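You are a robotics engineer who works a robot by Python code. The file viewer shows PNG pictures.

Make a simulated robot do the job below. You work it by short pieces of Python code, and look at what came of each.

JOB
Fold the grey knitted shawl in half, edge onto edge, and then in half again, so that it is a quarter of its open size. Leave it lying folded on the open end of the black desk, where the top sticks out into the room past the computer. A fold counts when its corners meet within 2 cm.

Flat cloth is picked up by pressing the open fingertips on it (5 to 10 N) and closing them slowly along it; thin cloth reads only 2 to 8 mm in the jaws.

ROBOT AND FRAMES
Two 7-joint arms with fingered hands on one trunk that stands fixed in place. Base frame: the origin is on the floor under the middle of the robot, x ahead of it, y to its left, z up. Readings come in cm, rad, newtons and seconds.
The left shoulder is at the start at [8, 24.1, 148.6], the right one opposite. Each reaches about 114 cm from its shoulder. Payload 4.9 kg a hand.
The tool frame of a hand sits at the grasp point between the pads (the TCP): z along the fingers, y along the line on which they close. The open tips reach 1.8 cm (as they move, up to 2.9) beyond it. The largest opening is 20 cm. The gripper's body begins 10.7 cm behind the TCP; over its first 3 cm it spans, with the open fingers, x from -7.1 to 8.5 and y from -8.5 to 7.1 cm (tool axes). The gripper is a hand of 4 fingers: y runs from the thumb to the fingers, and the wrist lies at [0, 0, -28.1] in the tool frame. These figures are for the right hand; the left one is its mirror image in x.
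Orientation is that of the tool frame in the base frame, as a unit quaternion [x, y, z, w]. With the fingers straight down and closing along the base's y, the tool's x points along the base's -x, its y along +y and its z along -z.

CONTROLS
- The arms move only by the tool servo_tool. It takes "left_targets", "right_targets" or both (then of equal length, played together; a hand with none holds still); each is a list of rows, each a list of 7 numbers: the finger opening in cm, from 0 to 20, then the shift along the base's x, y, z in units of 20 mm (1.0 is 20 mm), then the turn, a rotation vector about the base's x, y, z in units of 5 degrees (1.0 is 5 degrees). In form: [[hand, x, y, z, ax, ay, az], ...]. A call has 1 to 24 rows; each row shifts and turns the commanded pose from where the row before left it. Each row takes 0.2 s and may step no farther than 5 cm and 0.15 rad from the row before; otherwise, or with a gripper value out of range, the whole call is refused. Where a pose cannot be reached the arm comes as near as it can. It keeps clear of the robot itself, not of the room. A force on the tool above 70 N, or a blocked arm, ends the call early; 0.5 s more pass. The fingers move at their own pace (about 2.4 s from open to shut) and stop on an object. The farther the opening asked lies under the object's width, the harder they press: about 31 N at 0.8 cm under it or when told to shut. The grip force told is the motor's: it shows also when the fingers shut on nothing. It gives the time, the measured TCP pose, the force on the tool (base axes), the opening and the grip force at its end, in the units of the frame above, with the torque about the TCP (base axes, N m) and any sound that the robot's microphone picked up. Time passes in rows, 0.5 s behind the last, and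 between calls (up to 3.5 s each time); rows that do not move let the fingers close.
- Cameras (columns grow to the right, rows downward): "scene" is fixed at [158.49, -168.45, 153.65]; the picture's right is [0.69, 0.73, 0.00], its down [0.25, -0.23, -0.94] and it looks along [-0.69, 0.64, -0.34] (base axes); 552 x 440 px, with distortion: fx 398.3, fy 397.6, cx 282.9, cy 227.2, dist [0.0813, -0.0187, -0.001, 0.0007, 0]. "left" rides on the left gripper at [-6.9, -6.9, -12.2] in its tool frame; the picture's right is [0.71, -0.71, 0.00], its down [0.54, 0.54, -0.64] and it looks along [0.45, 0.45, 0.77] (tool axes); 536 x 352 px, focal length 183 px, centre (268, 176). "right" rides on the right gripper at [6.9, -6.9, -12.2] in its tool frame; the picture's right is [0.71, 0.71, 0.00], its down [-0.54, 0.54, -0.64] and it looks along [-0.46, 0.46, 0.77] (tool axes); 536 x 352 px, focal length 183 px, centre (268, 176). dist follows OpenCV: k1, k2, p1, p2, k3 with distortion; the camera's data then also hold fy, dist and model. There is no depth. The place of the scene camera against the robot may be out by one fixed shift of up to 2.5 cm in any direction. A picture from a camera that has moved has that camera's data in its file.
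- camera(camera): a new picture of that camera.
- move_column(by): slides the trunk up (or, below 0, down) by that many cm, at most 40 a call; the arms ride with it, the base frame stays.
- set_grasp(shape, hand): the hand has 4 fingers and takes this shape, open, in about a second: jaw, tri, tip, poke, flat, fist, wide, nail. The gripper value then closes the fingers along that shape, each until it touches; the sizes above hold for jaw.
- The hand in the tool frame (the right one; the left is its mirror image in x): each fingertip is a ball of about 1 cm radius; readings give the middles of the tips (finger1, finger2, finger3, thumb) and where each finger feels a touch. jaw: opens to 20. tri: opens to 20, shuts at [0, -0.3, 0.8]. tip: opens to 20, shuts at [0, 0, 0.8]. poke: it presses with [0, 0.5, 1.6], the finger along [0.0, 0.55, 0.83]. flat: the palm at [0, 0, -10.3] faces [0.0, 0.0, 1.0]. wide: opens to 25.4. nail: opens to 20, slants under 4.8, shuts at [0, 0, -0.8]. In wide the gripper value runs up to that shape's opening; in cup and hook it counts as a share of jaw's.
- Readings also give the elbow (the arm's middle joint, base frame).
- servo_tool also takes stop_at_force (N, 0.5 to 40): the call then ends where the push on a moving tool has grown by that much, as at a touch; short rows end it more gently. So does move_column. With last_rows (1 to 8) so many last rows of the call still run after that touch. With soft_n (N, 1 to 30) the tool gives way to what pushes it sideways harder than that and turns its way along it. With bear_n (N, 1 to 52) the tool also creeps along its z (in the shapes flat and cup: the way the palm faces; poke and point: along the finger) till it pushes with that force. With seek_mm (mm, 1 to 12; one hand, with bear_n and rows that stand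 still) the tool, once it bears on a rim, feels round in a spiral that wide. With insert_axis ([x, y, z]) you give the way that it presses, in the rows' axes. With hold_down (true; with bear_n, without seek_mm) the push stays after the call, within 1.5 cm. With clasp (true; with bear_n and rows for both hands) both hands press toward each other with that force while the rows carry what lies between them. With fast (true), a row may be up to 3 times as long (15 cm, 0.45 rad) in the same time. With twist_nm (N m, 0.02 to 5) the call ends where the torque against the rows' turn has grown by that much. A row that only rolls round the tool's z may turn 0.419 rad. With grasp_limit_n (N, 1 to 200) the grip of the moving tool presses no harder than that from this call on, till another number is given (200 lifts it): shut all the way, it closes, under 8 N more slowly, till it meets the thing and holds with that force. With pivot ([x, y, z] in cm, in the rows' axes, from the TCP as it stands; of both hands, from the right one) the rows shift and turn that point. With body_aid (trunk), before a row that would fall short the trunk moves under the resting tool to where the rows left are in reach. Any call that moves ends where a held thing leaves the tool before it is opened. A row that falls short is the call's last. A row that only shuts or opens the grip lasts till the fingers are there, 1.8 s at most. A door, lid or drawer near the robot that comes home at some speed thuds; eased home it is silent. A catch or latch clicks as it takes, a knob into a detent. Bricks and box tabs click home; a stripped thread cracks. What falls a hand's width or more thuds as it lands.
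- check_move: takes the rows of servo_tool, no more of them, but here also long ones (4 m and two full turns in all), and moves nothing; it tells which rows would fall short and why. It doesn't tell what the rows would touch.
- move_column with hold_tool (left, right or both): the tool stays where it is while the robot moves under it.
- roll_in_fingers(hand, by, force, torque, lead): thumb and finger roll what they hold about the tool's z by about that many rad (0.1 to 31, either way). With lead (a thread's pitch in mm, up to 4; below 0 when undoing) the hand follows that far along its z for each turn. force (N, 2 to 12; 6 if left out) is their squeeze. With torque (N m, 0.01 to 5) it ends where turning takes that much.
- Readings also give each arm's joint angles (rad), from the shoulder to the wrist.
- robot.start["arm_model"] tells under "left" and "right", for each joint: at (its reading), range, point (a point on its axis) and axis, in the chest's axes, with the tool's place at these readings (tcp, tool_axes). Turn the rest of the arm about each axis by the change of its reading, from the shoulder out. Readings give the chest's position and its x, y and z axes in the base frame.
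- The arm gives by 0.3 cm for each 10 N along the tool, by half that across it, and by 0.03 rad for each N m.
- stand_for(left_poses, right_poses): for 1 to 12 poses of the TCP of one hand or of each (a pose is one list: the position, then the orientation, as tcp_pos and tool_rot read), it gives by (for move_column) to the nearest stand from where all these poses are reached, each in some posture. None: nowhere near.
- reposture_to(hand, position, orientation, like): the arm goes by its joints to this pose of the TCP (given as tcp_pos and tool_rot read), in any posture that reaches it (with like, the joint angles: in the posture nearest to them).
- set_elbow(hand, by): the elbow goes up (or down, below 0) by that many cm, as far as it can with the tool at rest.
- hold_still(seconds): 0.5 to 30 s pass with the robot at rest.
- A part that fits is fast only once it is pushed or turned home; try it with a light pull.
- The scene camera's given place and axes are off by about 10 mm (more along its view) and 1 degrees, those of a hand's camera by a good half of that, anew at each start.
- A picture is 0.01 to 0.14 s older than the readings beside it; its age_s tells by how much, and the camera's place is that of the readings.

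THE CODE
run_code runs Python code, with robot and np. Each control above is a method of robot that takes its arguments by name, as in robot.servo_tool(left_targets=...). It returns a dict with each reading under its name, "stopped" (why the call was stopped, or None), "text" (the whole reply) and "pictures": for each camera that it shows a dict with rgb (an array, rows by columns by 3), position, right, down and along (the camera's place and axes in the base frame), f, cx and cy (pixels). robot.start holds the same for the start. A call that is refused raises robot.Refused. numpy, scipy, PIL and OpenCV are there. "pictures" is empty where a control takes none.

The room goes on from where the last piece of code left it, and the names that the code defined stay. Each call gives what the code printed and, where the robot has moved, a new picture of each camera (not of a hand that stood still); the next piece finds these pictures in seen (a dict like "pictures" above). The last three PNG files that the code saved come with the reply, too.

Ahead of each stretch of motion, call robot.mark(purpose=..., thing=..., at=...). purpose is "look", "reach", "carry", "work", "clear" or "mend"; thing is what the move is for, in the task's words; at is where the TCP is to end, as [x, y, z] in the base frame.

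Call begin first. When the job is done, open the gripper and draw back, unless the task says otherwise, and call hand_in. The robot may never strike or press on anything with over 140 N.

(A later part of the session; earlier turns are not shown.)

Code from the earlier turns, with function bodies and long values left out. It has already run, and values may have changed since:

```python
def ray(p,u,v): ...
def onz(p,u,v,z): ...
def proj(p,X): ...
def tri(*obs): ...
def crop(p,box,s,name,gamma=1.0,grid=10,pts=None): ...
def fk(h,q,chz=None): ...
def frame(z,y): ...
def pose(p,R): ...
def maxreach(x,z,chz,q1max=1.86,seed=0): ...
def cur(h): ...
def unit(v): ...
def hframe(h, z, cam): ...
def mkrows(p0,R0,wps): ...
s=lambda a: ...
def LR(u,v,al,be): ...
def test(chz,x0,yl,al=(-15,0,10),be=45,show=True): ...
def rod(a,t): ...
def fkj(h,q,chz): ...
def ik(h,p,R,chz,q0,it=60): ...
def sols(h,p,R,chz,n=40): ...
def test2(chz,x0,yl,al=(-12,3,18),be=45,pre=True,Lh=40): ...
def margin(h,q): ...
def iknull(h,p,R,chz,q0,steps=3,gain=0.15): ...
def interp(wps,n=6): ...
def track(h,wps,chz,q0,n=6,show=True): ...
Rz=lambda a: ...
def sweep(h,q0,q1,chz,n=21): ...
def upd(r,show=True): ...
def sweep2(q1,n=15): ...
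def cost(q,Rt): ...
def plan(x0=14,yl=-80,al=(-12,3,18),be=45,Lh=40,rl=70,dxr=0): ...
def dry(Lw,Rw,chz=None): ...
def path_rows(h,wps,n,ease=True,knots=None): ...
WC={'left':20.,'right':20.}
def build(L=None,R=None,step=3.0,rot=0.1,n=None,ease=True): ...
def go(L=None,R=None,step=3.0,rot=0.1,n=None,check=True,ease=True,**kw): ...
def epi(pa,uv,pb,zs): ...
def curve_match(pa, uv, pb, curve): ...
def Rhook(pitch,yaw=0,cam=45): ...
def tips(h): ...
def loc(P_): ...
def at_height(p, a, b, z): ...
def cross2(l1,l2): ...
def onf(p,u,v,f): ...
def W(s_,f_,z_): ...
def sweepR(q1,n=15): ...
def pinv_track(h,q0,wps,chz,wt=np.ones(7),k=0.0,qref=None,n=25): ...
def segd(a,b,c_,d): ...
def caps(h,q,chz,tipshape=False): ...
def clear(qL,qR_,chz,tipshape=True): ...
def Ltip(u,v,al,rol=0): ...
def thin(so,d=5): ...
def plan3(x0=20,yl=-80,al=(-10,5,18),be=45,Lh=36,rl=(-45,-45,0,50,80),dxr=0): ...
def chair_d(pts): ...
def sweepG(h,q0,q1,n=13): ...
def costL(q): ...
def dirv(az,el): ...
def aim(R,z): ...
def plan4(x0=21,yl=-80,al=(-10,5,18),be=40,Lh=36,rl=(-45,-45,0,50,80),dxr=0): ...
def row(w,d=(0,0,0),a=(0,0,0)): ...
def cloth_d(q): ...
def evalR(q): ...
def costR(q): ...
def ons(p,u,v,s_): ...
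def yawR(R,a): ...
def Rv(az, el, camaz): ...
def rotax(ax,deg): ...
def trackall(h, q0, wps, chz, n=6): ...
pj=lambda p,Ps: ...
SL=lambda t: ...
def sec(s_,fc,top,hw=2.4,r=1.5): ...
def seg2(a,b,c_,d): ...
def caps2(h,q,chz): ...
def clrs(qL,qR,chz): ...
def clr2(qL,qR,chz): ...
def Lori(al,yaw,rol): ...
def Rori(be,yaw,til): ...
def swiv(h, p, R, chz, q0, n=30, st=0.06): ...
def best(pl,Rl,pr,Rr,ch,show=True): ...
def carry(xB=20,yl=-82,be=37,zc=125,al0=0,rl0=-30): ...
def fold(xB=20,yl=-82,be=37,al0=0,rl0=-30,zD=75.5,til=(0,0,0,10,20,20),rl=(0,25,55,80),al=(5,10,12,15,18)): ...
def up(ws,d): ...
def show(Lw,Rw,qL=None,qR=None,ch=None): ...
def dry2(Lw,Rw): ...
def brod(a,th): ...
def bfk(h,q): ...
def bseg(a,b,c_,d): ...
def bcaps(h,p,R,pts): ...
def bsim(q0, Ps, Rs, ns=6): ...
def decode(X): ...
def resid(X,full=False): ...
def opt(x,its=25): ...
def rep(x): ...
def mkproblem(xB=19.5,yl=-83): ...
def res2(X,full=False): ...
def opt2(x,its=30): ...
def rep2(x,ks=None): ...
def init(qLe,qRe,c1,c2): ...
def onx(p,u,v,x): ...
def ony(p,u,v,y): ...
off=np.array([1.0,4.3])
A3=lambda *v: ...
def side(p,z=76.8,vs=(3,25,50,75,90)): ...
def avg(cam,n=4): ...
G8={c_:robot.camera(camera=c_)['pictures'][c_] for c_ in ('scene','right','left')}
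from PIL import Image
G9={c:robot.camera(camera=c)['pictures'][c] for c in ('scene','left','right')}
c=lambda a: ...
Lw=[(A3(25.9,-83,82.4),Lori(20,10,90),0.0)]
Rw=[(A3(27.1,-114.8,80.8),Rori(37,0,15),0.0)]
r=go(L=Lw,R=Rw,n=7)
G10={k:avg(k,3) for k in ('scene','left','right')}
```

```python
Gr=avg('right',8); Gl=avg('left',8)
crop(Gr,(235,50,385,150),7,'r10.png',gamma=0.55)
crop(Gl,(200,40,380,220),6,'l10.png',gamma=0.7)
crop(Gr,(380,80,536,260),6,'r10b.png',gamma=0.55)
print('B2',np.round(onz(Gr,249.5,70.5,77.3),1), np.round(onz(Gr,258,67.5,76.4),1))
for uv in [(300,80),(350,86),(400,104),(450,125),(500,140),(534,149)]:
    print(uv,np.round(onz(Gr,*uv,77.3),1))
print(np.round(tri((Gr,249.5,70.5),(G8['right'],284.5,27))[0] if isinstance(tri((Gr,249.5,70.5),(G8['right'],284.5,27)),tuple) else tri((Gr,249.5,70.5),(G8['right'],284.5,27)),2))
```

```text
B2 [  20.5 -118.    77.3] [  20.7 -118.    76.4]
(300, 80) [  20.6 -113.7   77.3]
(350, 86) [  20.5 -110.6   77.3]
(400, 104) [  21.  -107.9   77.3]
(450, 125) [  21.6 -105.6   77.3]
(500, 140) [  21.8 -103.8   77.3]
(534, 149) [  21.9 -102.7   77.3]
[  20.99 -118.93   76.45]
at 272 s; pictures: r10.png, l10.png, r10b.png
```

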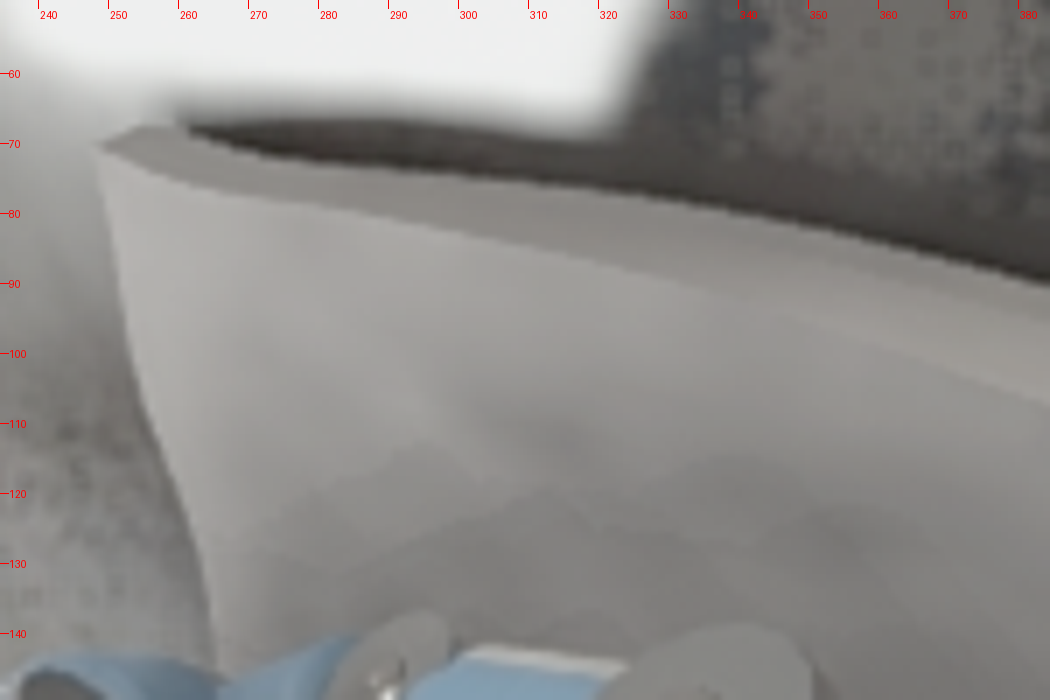

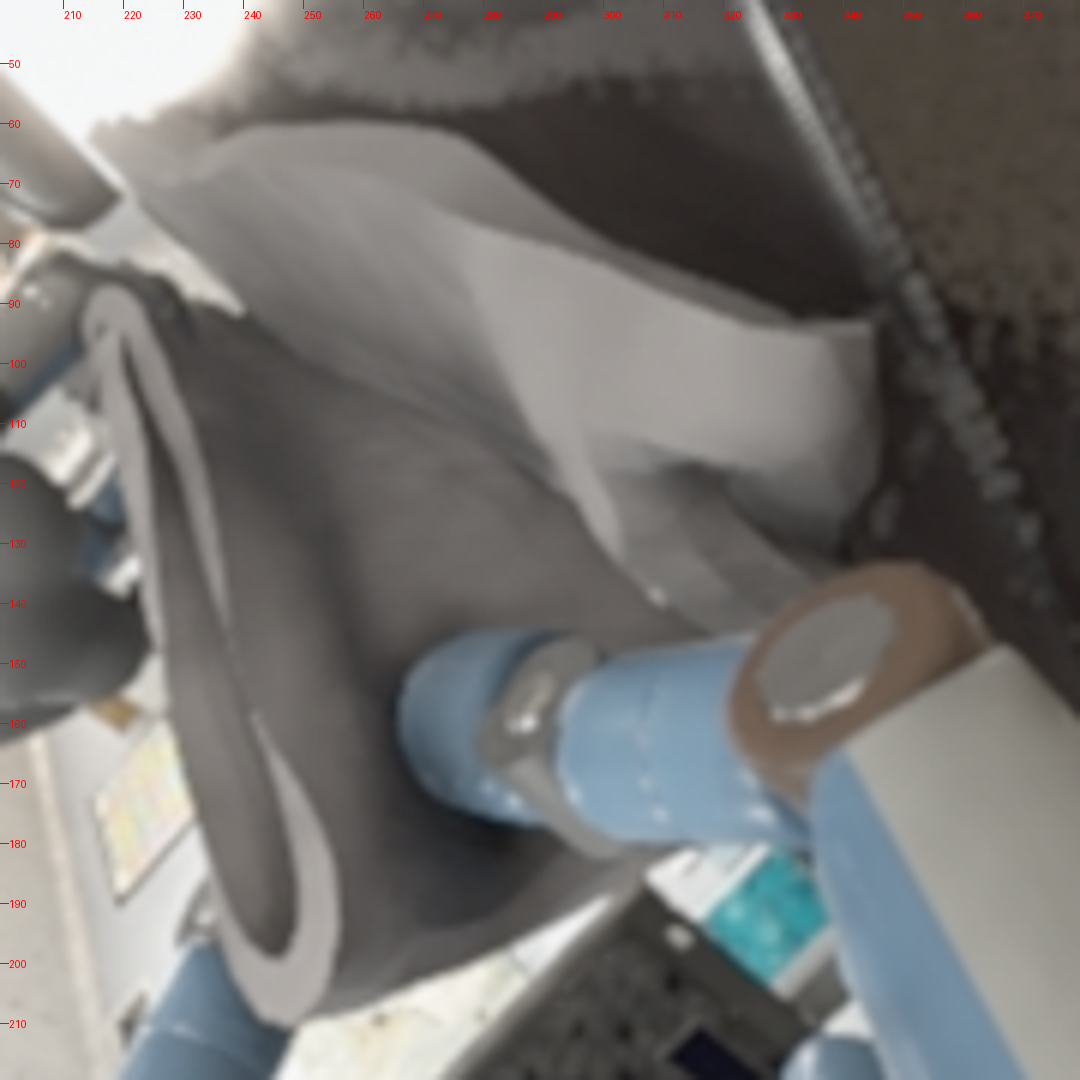

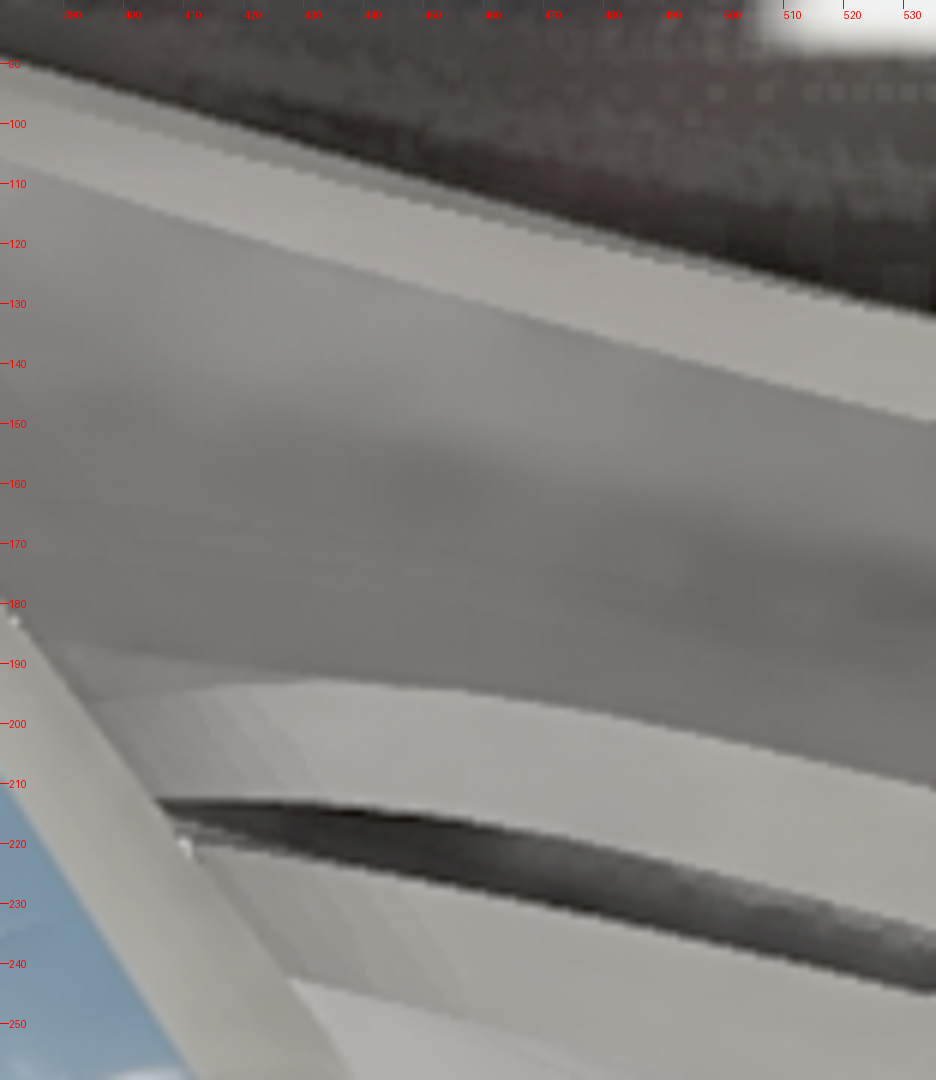

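```python
Gs=avg('scene',12)
crop(Gr,(190,150,350,240),6,'r10.png',gamma=0.6)
crop(Gs,(120,265,170,322),16,'s10.png',gamma=0.7,grid=5)
print('cam',np.round(Gr['position'],1))
print('B2 scene',np.round(pj(Gs,[A3(21,-118.9,76.45)]),1)-np.array(off))
for uv in [(216,182),(204,186)]:
    print(uv,tri((Gr,*uv),(Gs,132+off[0],278+off[1])))
for uv in [(152,318),(158,315),(159.5,311),(155,307),(136,296),(139,308)]:
    print(uv,[np.round(onz(Gs,uv[0]+off[0],uv[1]+off[1],z),1) for z in (76,77.5,79)])
```

```text
cam [  14.9 -107.5   87.7]
B2 scene [[128.1 294.8]]
(216, 182) (array([  25.54, -117.81,   84.62]), [0.5892222999566955, 0.5892222999566981])
(204, 186) (array([  26.03, -118.38,   85.16]), [0.1803990531445489, 0.180399053144529])
(152, 318) [array([  41.2, -119.4,   76. ]), array([  43.5, -120.3,   77.5]), array([  45.7, -121.3,   79. ])]
(158, 315) [array([  40.9, -117.1,   76. ]), array([  43.2, -118. ,   77.5]), array([  45.4, -119. ,   79. ])]
(159.5, 311) [array([  38.9, -115.5,   76. ]), array([  41.2, -116.5,   77.5]), array([  43.5, -117.5,   79. ])]
(155, 307) [array([  35.3, -115.4,   76. ]), array([  37.7, -116.4,   77.5]), array([  40.1, -117.4,   79. ])]
(136, 296) [array([  23.1, -116.9,   76. ]), array([  25.8, -117.9,   77.5]), array([  28.4, -118.9,   79. ])]
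(139, 308) [array([  32. , -119.8,   76. ]), array([  34.4, -120.7,   77.5]), array([  36.9, -121.6,   79. ])]
at 272 s; pictures: r10.png, s10.png
```

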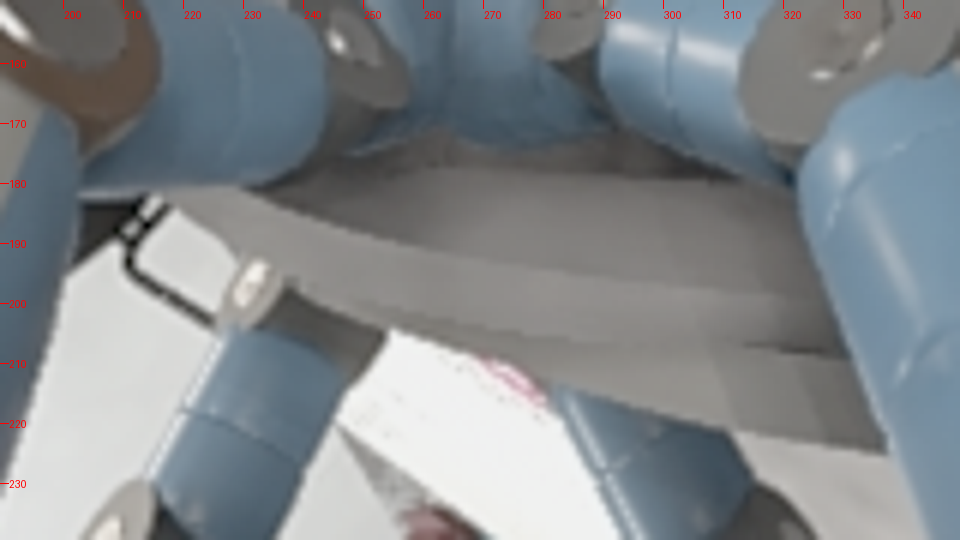

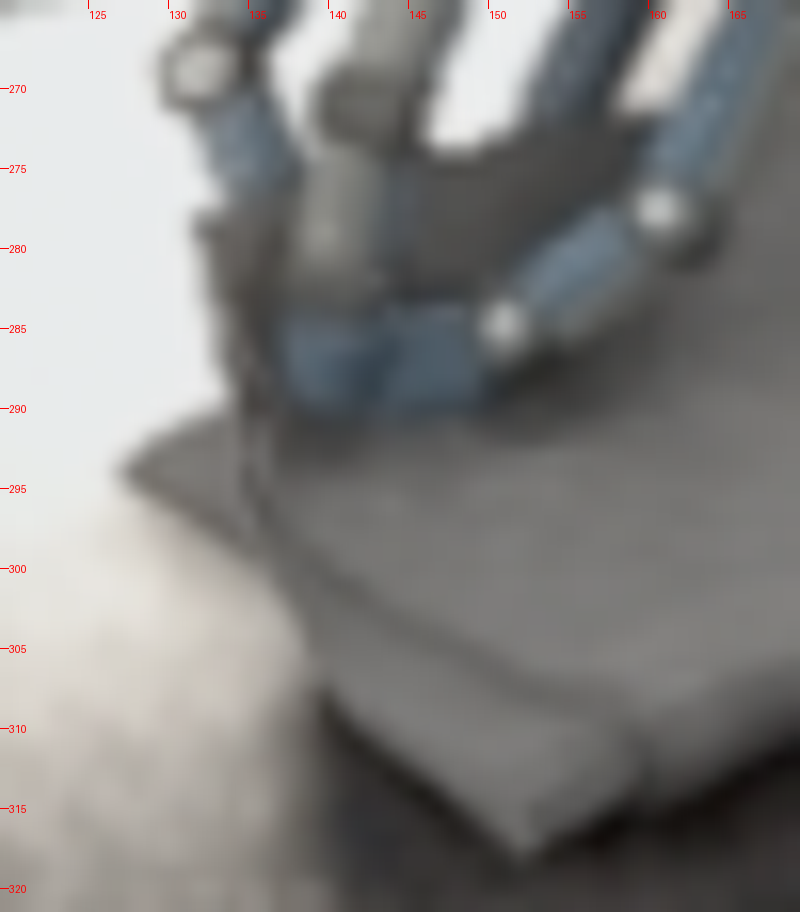

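```python
print('camL',np.round(Gl['position'],1))
for uv,zs in [((344,94),(75.5,76)),((330,93),(75.5,76.4)),((345,115),(75.5,76.5)),((276,63),(76.4,77.3)),((280,78),(77.3,78,78.5)),((300,84),(76.4,77.3,78)),((250,60),(76.4,77.3)),((300,128),(77.3,78,79)),((338,132),(75.5,76.4))]:
    print(uv,[np.round(onz(Gl,*uv,z),1) for z in zs])
for uv in [(246,210),(244,199),(255,195),(238,200)]:
    print('P',uv,[np.round(ony(Gl,*uv,y),1) for y in (-79.5,-80.5,-81.5)])
for uv in [(325,0),(345,60),(352,95),(365,120),(378,140)]:
    print('desk edge',uv,np.round(onz(Gl,*uv,75.5),1))
# triangulate Q with the previous left picture
crop(G9['left'],(180,0,460,220),4,'l9.png',gamma=0.7)
```

```text
camL [ 16.8 -70.6  80.1]
(344, 94) [array([ 23.8, -79.6,  75.5]), array([ 23. , -78.6,  76. ])]
(330, 93) [array([ 24. , -81. ,  75.5]), array([ 22.6, -79. ,  76.4])]
(345, 115) [array([ 26.1, -80.8,  75.5]), array([ 24.1, -78.6,  76.5])]
(276, 63) [array([ 20.8, -83.2,  76.4]), array([ 19.9, -80.2,  77.3])]
(280, 78) [array([ 20.9, -81.3,  77.3]), array([ 19.9, -78.6,  78. ]), array([ 19.2, -76.7,  78.5])]
(300, 84) [array([ 22.4, -81.9,  76.4]), array([ 21.1, -79.1,  77.3]), array([ 20., -77.,  78.])]
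(250, 60) [array([ 20.7, -88.7,  76.4]), array([ 19.7, -84.3,  77.3])]
(300, 128) [array([ 28.4, -87.2,  77.3]), array([ 25.5, -83.1,  78. ]), array([ 21.4, -77.2,  79. ])]
(338, 132) [array([ 29.6, -83.9,  75.5]), array([ 27.1, -81.3,  76.4])]
P (246, 210) [array([ 24.2, -79.5,  84.7]), array([ 25. , -80.5,  85.3]), array([ 25.9, -81.5,  85.8])]
P (244, 199) [array([ 23.5, -79.5,  84.1]), array([ 24.2, -80.5,  84.6]), array([ 25. , -81.5,  85. ])]
P (255, 195) [array([ 23.9, -79.5,  83.5]), array([ 24.7, -80.5,  83.9]), array([ 25.5, -81.5,  84.3])]
P (238, 200) [array([ 23.2, -79.5,  84.4]), array([ 23.9, -80.5,  84.8]), array([ 24.6, -81.5,  85.3])]
desk edge (325, 0) [ 19.  -77.7  75.5]
desk edge (345, 60) [ 21.5 -78.1  75.5]
desk edge (352, 95) [ 23.7 -78.9  75.5]
desk edge (365, 120) [ 25.8 -78.9  75.5]
desk edge (378, 140) [ 27.8 -78.7  75.5]
at 272 s; pictures: l9.png
```

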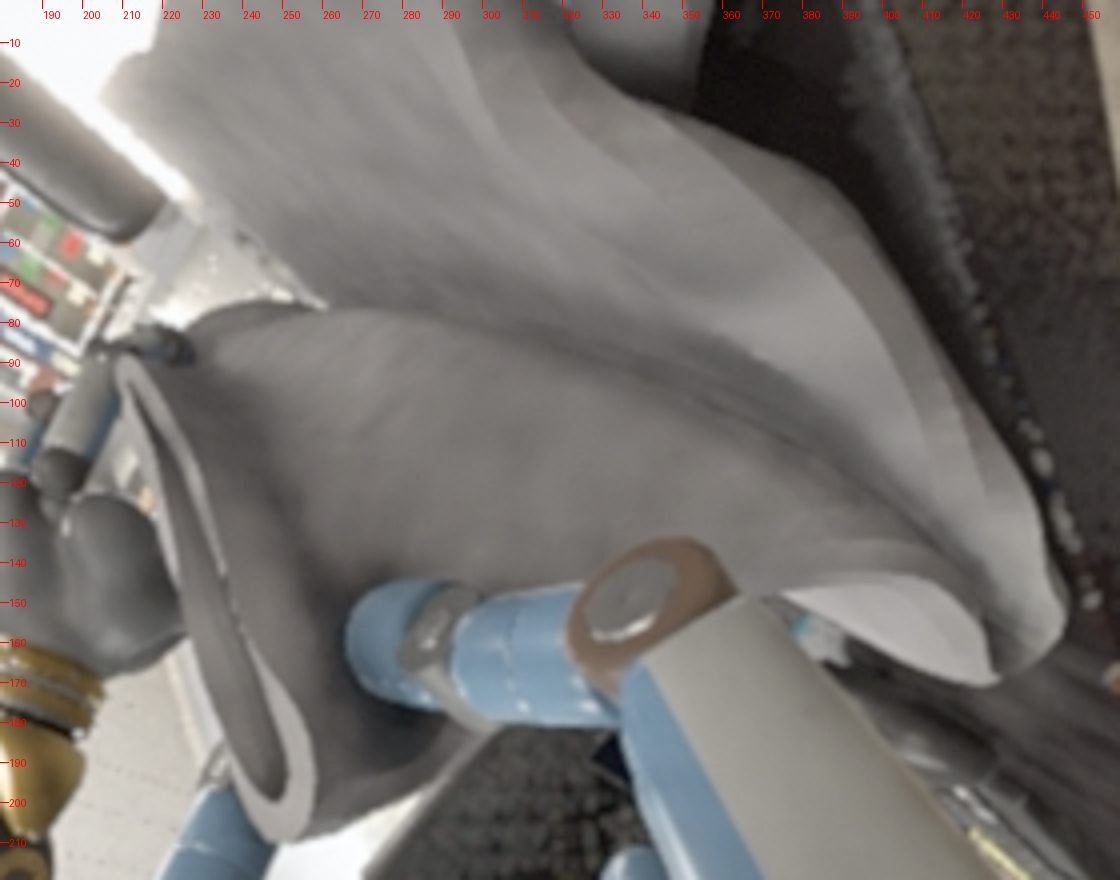

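```python
import cv2
def virt(p,target,fov=60,W=1000,H=700,up=(0,0,1),name='v.png',gamma=0.7,marks=None):
    pos=np.array(p['position'],float); al=np.array(target,float)-pos; al/=np.linalg.norm(al)
    rt=np.cross(al,np.array(up,float)); rt/=np.linalg.norm(rt); dn=np.cross(al,rt)
    f=W/2/np.tan(np.radians(fov/2))
    uu,vv=np.meshgrid(np.arange(W),np.arange(H))
    d=al+((uu-W/2)/f)[...,None]*rt+((vv-H/2)/f)[...,None]*dn
    a=d@np.array(p['along']); a=np.where(a>1e-3,a,1e-3)
    mx=(p['f']*(d@np.array(p['right']))/a+p['cx']-0.5).astype(np.float32); my=(p['f']*(d@np.array(p['down']))/a+p['cy']-0.5).astype(np.float32)
    im=cv2.remap(np.asarray(p['rgb']).astype(np.float32),mx,my,cv2.INTER_CUBIC)
    im=np.ascontiguousarray((255*np.clip(im/255,0,1)**gamma).astype(np.uint8))
    V=dict(position=pos,along=al,right=rt,down=dn,f=f,cx=W/2,cy=H/2,rgb=im.copy())
    for x in range(0,W,100): cv2.putText(im,str(x),(x+2,12),0,0.4,(255,0,0),1); cv2.line(im,(x,0),(x,8),(255,0,0),1)
    for y in range(100,H,100): cv2.putText(im,str(y),(2,y),0,0.4,(255,0,0),1); cv2.line(im,(0,y),(8,y),(255,0,0),1)
    if marks is not None:
        for m in marks:
            q=np.array(m,float)-pos
            if q@al>0: cv2.circle(im,(int(W/2+f*(q@rt)/(q@al)),int(H/2+f*(q@dn)/(q@al))),3,(0,255,0),-1)
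    Image.fromarray(im).save(name)
    return V
V10=virt(Gl,(24,-83,79),fov=65,name='v10.png')
V9=virt(G9['left'],(29,-83,79),fov=80,name='v9.png')
```

```text
at 272 s; pictures: v10.png, v9.png
```

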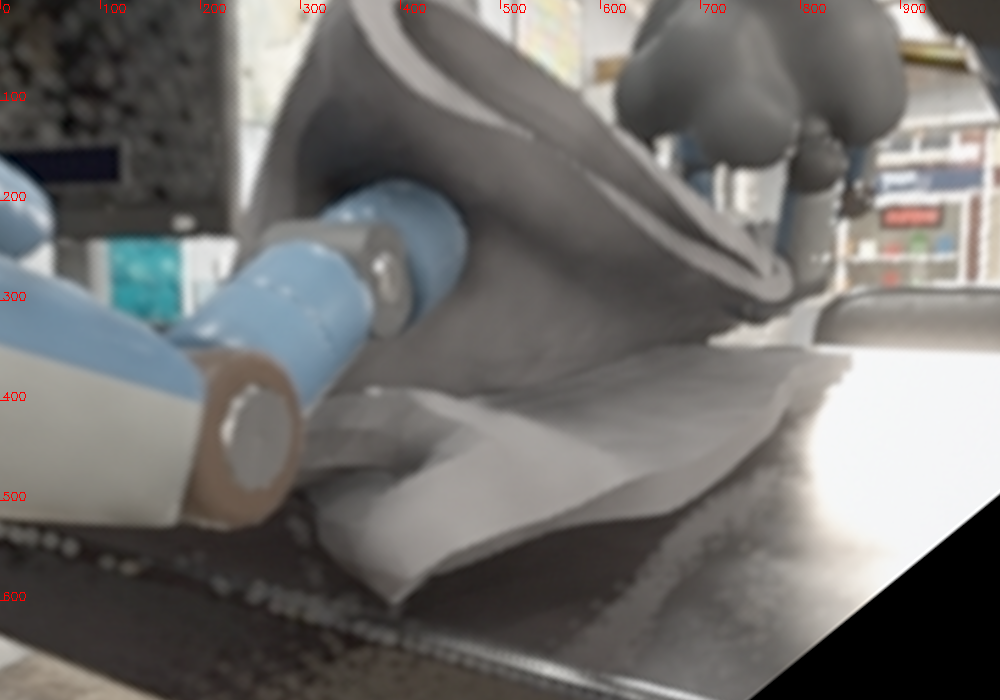

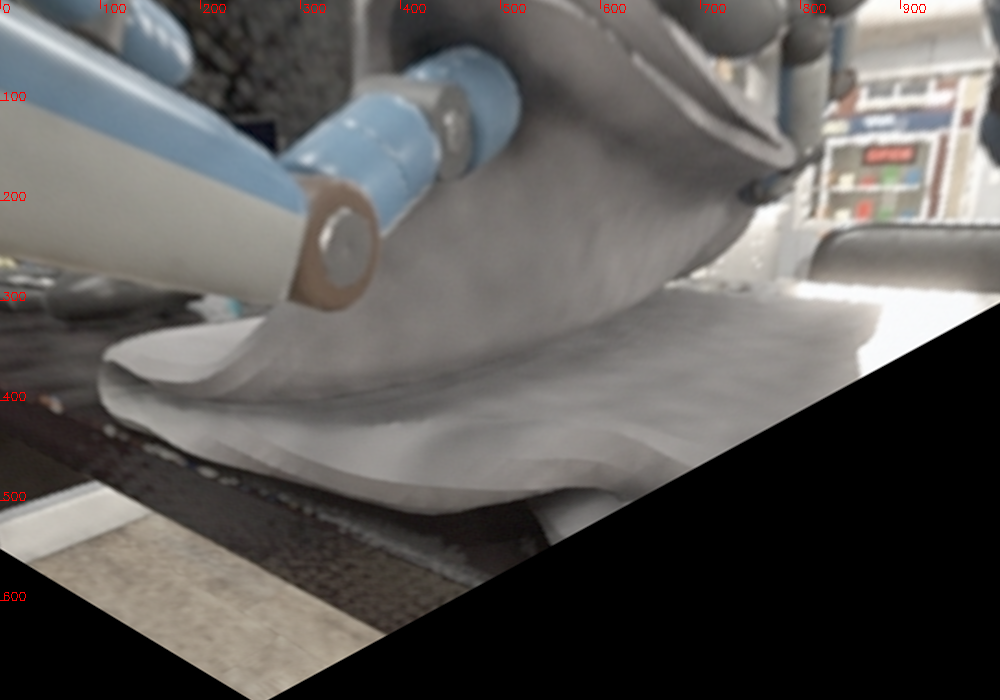

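```python
def enh(p,box,sc,name,lo=None,hi=None,blur=1.0):
    a=np.asarray(p['rgb']).astype(np.float32).mean(2); a=cv2.GaussianBlur(a,(0,0),blur)
    x0,y0,x1,y1=box; b=a[y0:y1,x0:x1]
    lo=np.percentile(b,30) if lo is None else lo; hi=np.percentile(b,99) if hi is None else hi
    b=np.clip((b-lo)/(hi-lo),0,1)*255
    im=cv2.resize(b.astype(np.uint8),None,fx=sc,fy=sc,interpolation=cv2.INTER_CUBIC); im=np.dstack([im]*3).copy()
    for x in range((x0//20+1)*20,x1,20): cv2.putText(im,str(x),((x-x0)*sc,12),0,0.4,(255,0,0),1)
    for y in range((y0//20+1)*20,y1,20): cv2.putText(im,str(y),(0,(y-y0)*sc),0,0.4,(255,0,0),1)
    Image.fromarray(im).save(name)
enh(G8['right'],(270,10,536,200),4,'e8.png',lo=65,hi=120)
enh(Gr,(240,55,536,215),4,'e10.png',lo=60,hi=125)
print(np.round(G8['right']['position'],1),np.round(Gr['position'],1))
```

```text
[  19.5 -107.3   94.4] [  14.9 -107.5   87.7]
at 272 s; pictures: e8.png, e10.png
```

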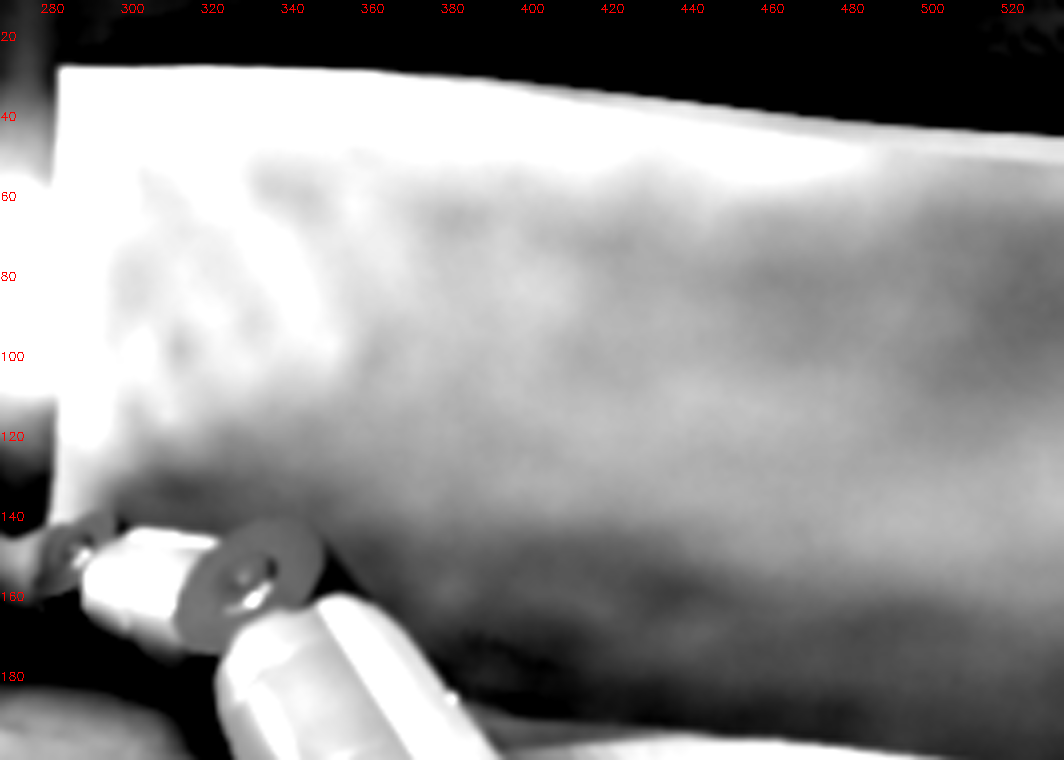

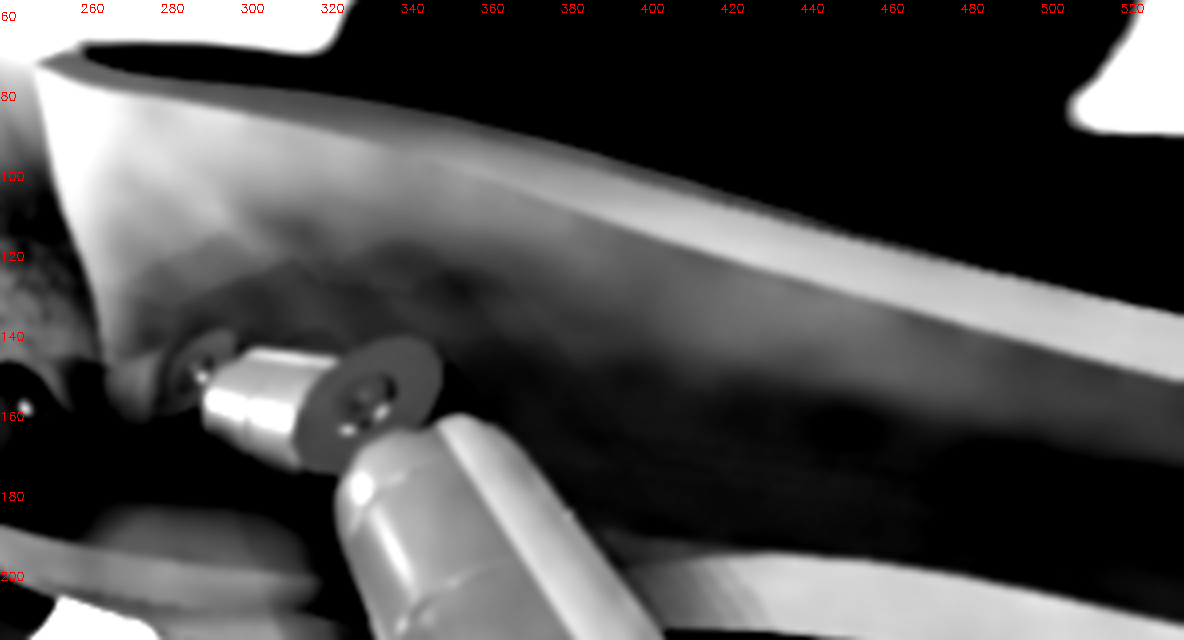

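```python
G8r=G8['right']
crop(G8r,(275,10,415,80),7,'c1.png',gamma=0.7)
crop(G8r,(396,10,536,80),7,'c2.png',gamma=0.7)
a8=np.asarray(G8r['rgb']).astype(float).mean(2); a10=np.asarray(Gr['rgb']).astype(float).mean(2)
for u in (290,310,330,350,380,410,440,470,500,530):
    print(u,' '.join(f'{int(x):3d}' for x in a8[22:54,u-1:u+2].mean(1)))
print()
for u,v0 in ((260,62),(280,66),(300,68),(330,72),(360,78),(400,90),(440,102),(480,114),(520,124)):
    print(u,v0,' '.join(f'{int(x):3d}' for x in a10[v0:v0+30,u]))
```

```text
290  64  57  54  53  79 142 140 137 137 136 137 136 136 137 137 138 137 138 138 137 137 136 137 138 139 138 139 138 137 139 138 137
310  43  42  33  42  96 133 130 126 127 127 126 127 128 127 127 127 127 128 128 128 127 128 127 127 126 125 125 124 122 121 120 119
330  37  30  19  29  87 138 136 132 132 131 130 129 129 129 129 128 127 125 126 124 124 123 122 122 120 121 121 121 120 119 119 119
350  38  29  18  16  66 130 133 129 128 127 128 127 128 128 128 128 128 127 127 126 125 123 123 122 121 120 119 119 118 116 116 116
380  39  37  36  30  21  39  89 100 129 133 130 129 128 128 128 128 127 128 128 127 126 126 126 124 123 123 121 120 119 119 117 116
410  38  36  36  34  34  30  23  12  39  95 104 104 108 128 131 130 130 129 129 128 127 127 127 125 126 125 123 123 121 121 119 118
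440  47  41  38  37  35  36  34  34  33  32  24  18  57 119 118 115 116 117 121 122 122 122 122 122 122 121 121 119 119 119 118 116
470  34  37  40  42  37  36  31  32  31  30  30  29  28  27  19  23  66 109 108 108 109 111 121 124 125 126 126 128 127 126 124 122
500  59  59  59  60  56  55  53  48  45  46  47  46  44  41  38  37  36  32  30  74 113 112 113 114 115 117 113 112 112 111 110 109
530  67  68  63  60  54  49  47  46  43  40  38  33  29  27  26  26  26  25  21  17  32  83 114 115 114 114 115 115 111 104 104 104

260 62 163 143 123 104  89  78  81  83  86  85  86  87  85  92 127 129 127 127 127 127 128 128 129 129 129 130 129 129 129 128
280 66  72  35  23  20  17  16  14  48  87  85  84  84  86 104 115 114 113 113 113 113 113 114 115 115 116 116 116 117 117 117
300 68  39  27  26  24  21  17  27  64  79  81  81  82  83  83  87 111 118 115 114 113 112 112 112 112 112 110 109 108 107 106
330 72  24  23  22  20  19  14  34  77  79  78  78  80  82  83  86  87  89  92 105 105 105 104 104 103 102 101 101 100  99  98
360 78  26  25  23  21  18  14  30  69  76  76  76  81  89  91  94  96  97 100 101 103 104  99  97  97  97  96  95  94  94  94
400 90  21  20  19  16  14  40  77  78  78  78  84 100 101 102 102 104 106 108 110 112 111 113 112  87  83  84  85  84  84  84
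440 102   8  10  11  10  14  46  73  72  73  83 104 107 107 109 110 112 113 113 113 113 113 114 109  86  85  88  89  90  90  91
480 114  12  10  10  12  35  64  70 104 109 107 107 109 110 109 110 110 112 112 112 113 116 115  83  78  80  80  80  81  80  81
520 124  10   9   8   8  22  57  79 112 114 112 112 112 112 113 113 113 113 113 113 113 113 115 106  77  74  76  75  75  75  75
at 272 s; pictures: c1.png, c2.png
```

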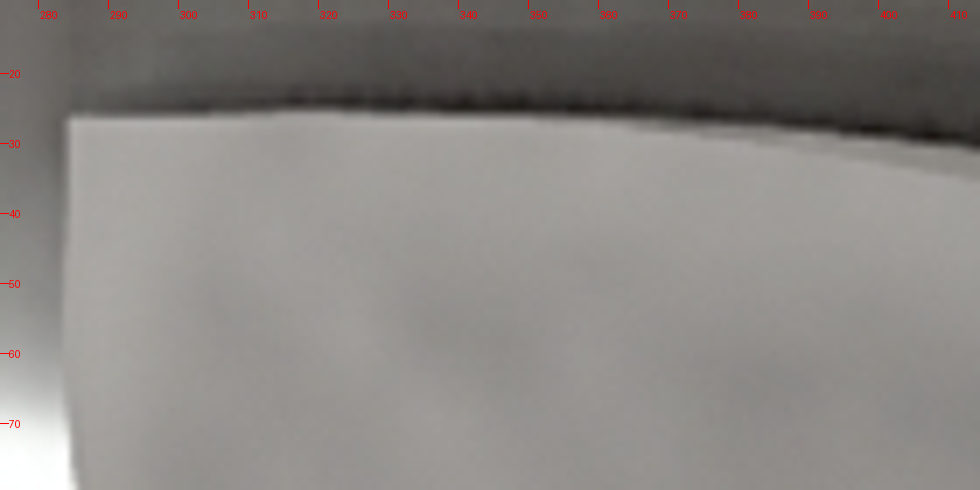

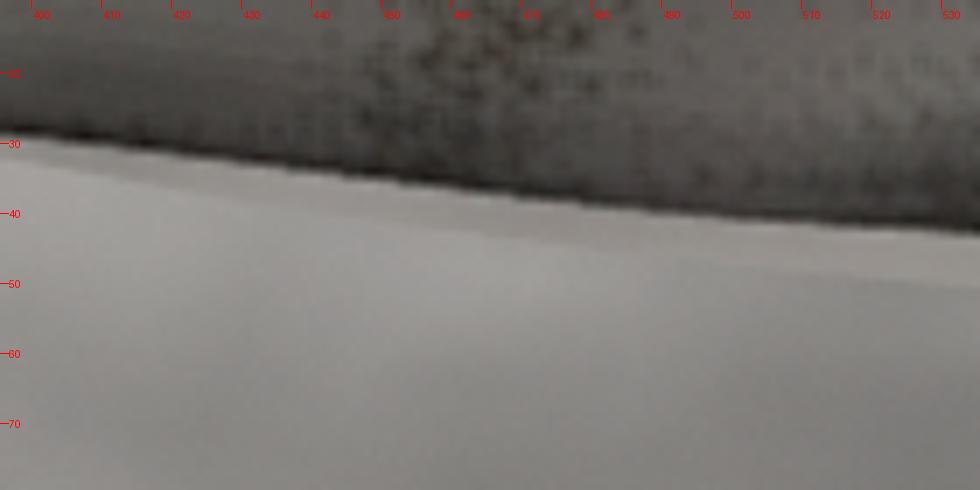

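```python
E8=np.array([(284.5,26.5),(310,26.2),(330,26.2),(350,26.7),(380,29.8),(410,35),(440,40.2),(470,44),(500,48),(530,50.3)])
E10=[(249.5,70.5),(260,75.8),(280,79.3),(300,83),(330,89.8),(360,99),(400,113),(440,125),(480,136),(520,147.8)]
for uv in E10:
    best=None
    for z in np.arange(74.5,80,0.02):
        P=onz(Gr,*uv,z); q=pj(G8r,[P])[0]
        e=abs(q[1]-np.interp(q[0],E8[:,0],E8[:,1]))
        if best is None or e<best[0]: best=(e,P,q)
    print(uv,np.round(best[1],2),np.round(best[2],1),round(best[0],2))
```

```text
(249.5, 70.5) [  20.93 -118.73   76.6 ] [285.8  26.5] 0.01
(260, 75.8) [  20.86 -117.17   77.2 ] [297.7  26.4] 0.02
(280, 79.3) [  20.84 -115.35   77.24] [317.6  26.3] 0.08
(300, 83) [  20.84 -113.75   77.28] [337.2  26.4] 0.01
(330, 89.8) [  20.94 -111.69   77.28] [365.6  28.4] 0.05
(360, 99) [  21.11 -109.87   77.36] [393.5  32.2] 0.09
(400, 113) [  21.36 -107.75   77.52] [430.   38.5] 0.02
(440, 125) [  21.53 -106.     77.56] [465.6  43.5] 0.01
(480, 136) [  21.67 -104.5    77.54] [500.2  47.9] 0.09
(520, 147.8) [  21.68 -103.25   77.74] [535.2  50.3] 0.01
at 272 s; pictures: none, as the robot has not moved
```

```python
Lrows=[row(4.5,(0,0,0.2),(0,0,0)),row(4.5,(-0.1,0.2,0.2),(0,0,0)),row(4.5,(-0.4,0.8,0.1),(0,0,0)),row(4.5,(-0.7,1.4,0.1),(0,0,0)),row(4.5,(-0.8,1.7,0.1),(0,0,0)),row(4.5,(-0.8,1.8,0.2),(0,0,0)),row(4.5,(-0.6,1.6,0.3),(0,0,0)),row(4.5,(-0.3,1.2,0.4),(0,0,0)),row(4.5,(0,0.8,0.4),(0,0,0)),row(4.5,(0,0.4,0.3),(0,0,0))]
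Rrows=[row(0,(0,0,0),(0,0,0))]*5+[row(7,(-0.5,0,0.3),(0,0,0)),row(7,(-0.6,0,0.4),(0,0,0)),row(7,(-0.7,0,0.5),(0,0,0)),row(7,(-1.0,0,0.6),(0,0,0)),row(7,(-1.2,0,0.8),(0,0,0)),row(7,(-1.2,0,1.0),(0,0,0)),row(7,(-1.0,0,1.3),(0,0,0)),row(10,(-0.4,0,1.6),(0,0,0)),row(10,(0,0,1.4),(0,0,0)),row(10,(0,0,0.7),(0,0,0))]
Lrows+= [row(4.5,(0,0,0),(0,0,0))]*(len(Rrows)-len(Lrows))
print(Lrows[2],Rrows[6])
print(robot.check_move(left_targets=Lrows,right_targets=Rrows)['text'][:600])
pR,RR=cur('right'); pL,RL=cur('left')
dR=np.array(Rrows)[:,1:4].sum(0)*2; dL=np.array(Lrows)[:,1:4].sum(0)*2
print(pR+dR,pL+dL)
vp=dict(Gr); vp['position']=np.array(Gr['position'])+dR
print(pj(vp,[A3(21,-118.5,78),A3(21.5,-105,78),A3(22,-90,78)]))
```

```text
[4.5, -0.2, 0.4, 0.05, 0.0, 0.0, 0.0] [7.0, -0.3, 0.0, 0.2, 0.0, 0.0, 0.0]
every row is in reach
left fingertips at the last pose, as now bent (base frame): [[11.0, -75.7, 84.4], [22.2, -74.0, 85.7], [33.6, -71.7, 84.5], [22.2, -72.9, 84.0]]
right fingertips at the last pose, as now bent (base frame): [[19.6, -114.7, 88.9], [21.5, -114.8, 89.4], [21.4, -115.9, 89.9], [19.3, -115.8, 89.5]]
[  20.28 -114.91   89.38] [ 22.13 -73.1   84.77]
[[300.23 101.1 ]
 [429.45 135.16]
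 [749.36 218.56]]
at 272 s; pictures: scene
```

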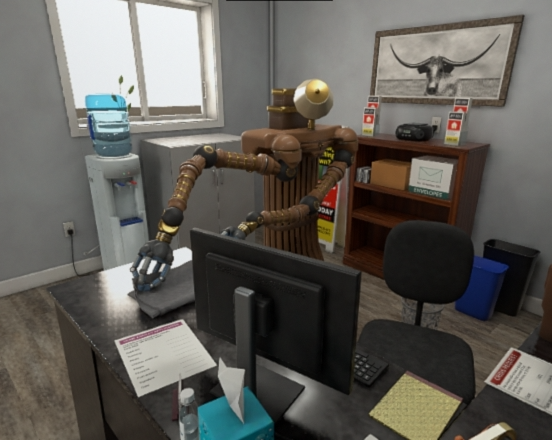

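```python
robot.mark(purpose="clear",thing="grey knitted shawl",at=[20.3,-114.9,89.4])
r=robot.servo_tool(left_targets=Lrows,right_targets=Rrows)
upd(r); WC['left']=4.5; WC['right']=10
print(r['stopped'])
G11={k:avg(k,5) for k in ('scene','left','right')}
crop(G11['scene'],(105,245,205,335),9,'s11.png',gamma=0.7)
crop(G11['right'],(200,30,536,220),3,'r11.png',gamma=0.7,grid=20)
V11=virt(G11['left'],(24,-83,78),fov=60,name='v11.png')
```

```text
t 275.1 stopped None chest [0.08, -0.69, 109.55]
  left [22.21, -73.06, 84.68] F [0.7, -0.1, 0.1] w 4.43 g 0.0 q [-1.246, 0.752, -0.316, 1.326, -0.007, -0.84, 0.236] elb [17.3, -7.85, 79.55]
  right [20.3, -114.96, 89.41] F [0.0, 0.2, -0.3] w 9.88 g 0.0 q [1.869, 2.103, -2.443, 1.302, 2.14, -0.367, -1.517] elb [-1.22, -63.2, 129.34]
   left joints allow a turn about the tool's z of : [5.411, -2.793]
   right joints allow a turn about the tool's z of : [4.712, -1.396]
None
at 275 s; pictures: scene, right, left, s11.png, r11.png, v11.png
```

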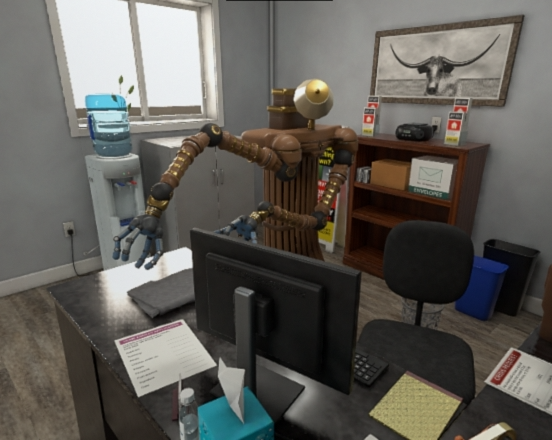

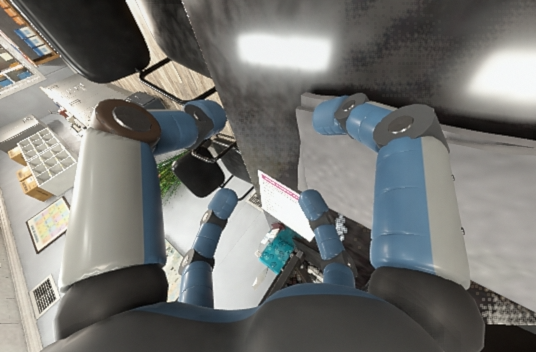

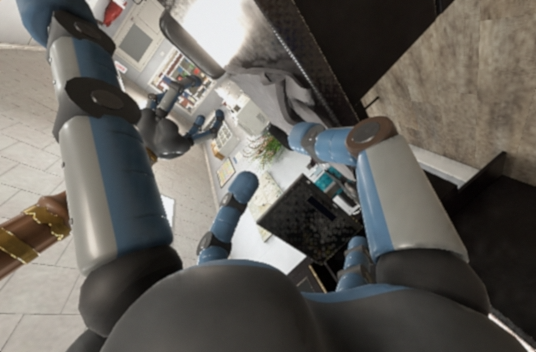

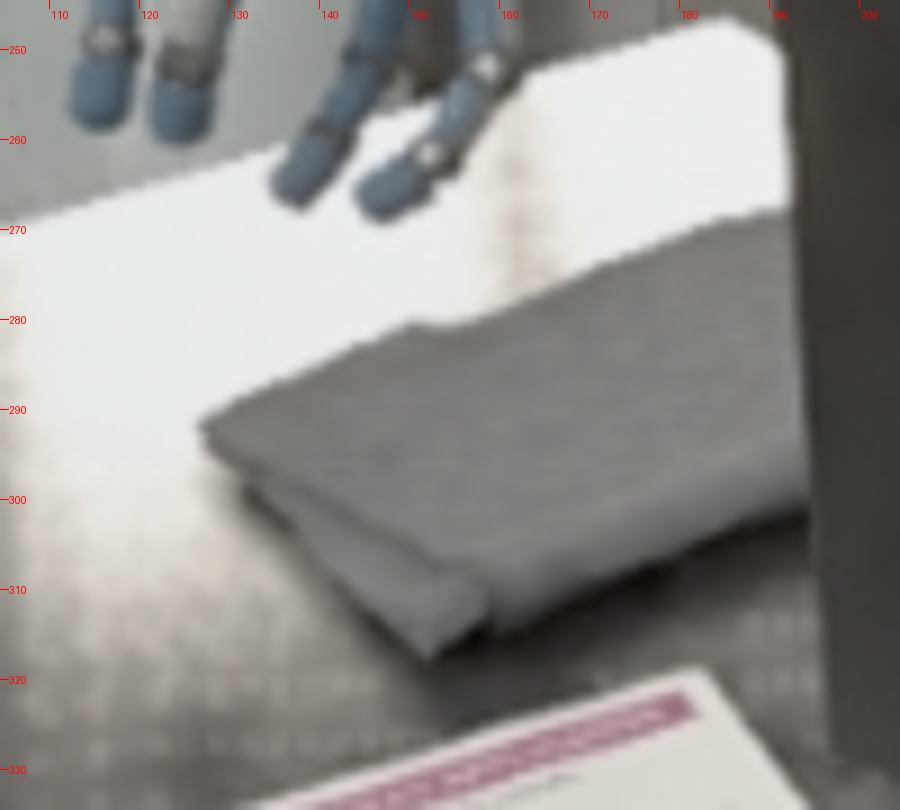

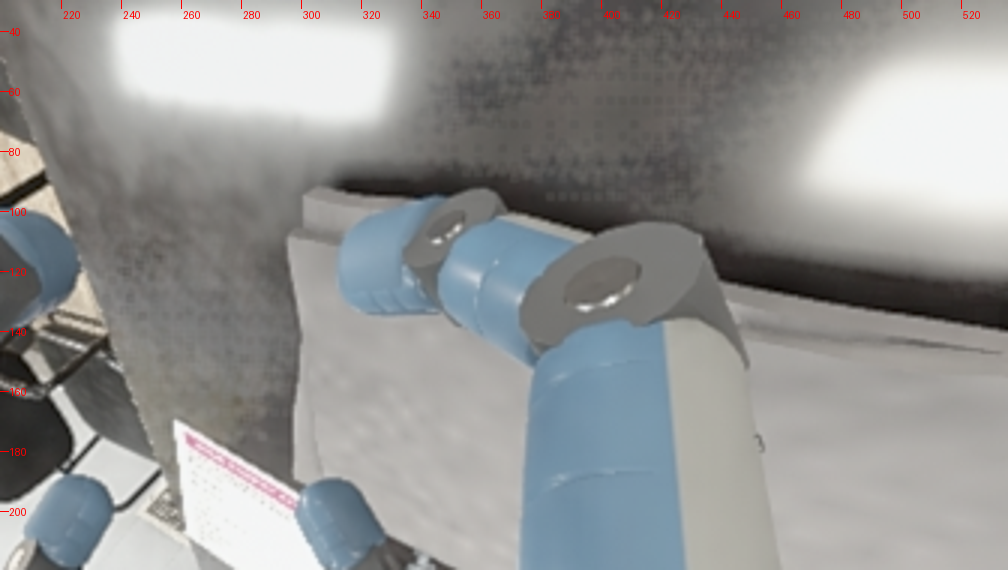

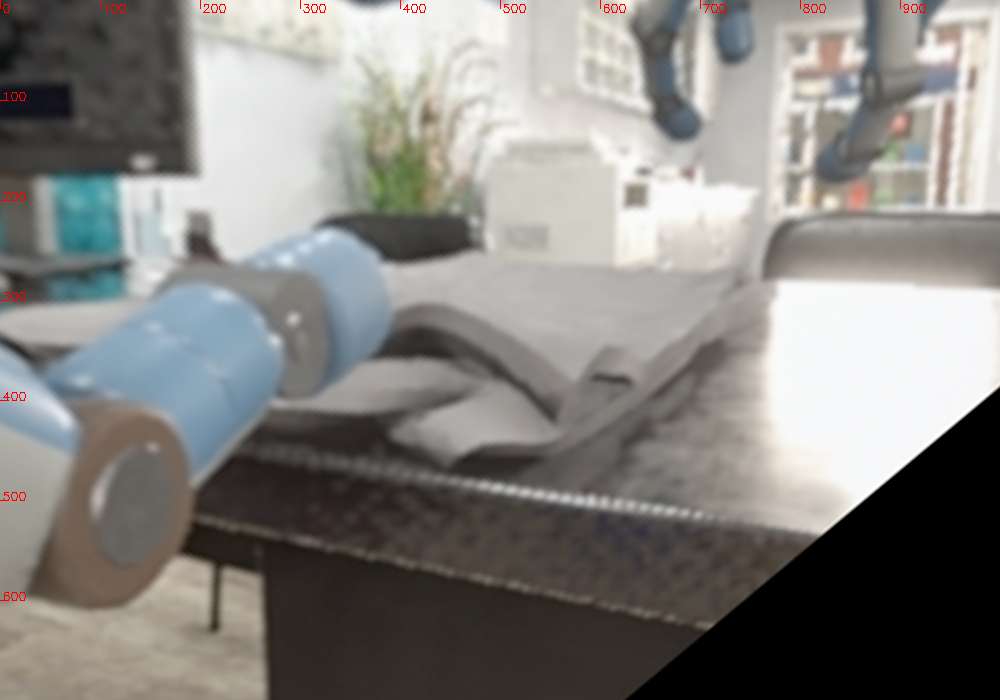

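```python
Gr=avg('right',10); Gs=avg('scene',16); Gl=avg('left',10)
crop(Gr,(285,82,335,142),18,'r11.png',gamma=0.8,grid=5)
crop(Gs,(120,275,160,310),24,'s11.png',gamma=0.7,grid=5)
V11=virt(Gl,(23,-82,77.5),fov=34,name='v11.png')
print(np.round(Gr['position'],1),np.round(Gl['position'],1))
print('B2',np.round(onz(Gr,300.5,95,76.6),2),np.round(pj(Gr,[A3(20.93,-118.73,76.6)]),1))
for z in (77.3,77.8,78.3,78.8,79.2): print(z,np.round(onz(Gr,295.5,109,z),2))
print(tri((Gr,295.5,109),(Gs,126.5+off[0],291.5+off[1])))
```

```text
[   8.3 -107.6   96.2] [ 13.  -60.5  82.4]
B2 [  21.1  -119.31   76.6 ] [[304.5  94.6]]
77.3 [  22.81 -119.72   77.3 ]
77.8 [  22.42 -119.4    77.8 ]
78.3 [  22.04 -119.08   78.3 ]
78.8 [  21.66 -118.76   78.8 ]
79.2 [  21.35 -118.51   79.2 ]
(array([  21.91, -119.33,   78.37]), [0.29270670891136086, 0.2927067089113576])
at 275 s; pictures: r11.png, s11.png, v11.png
```

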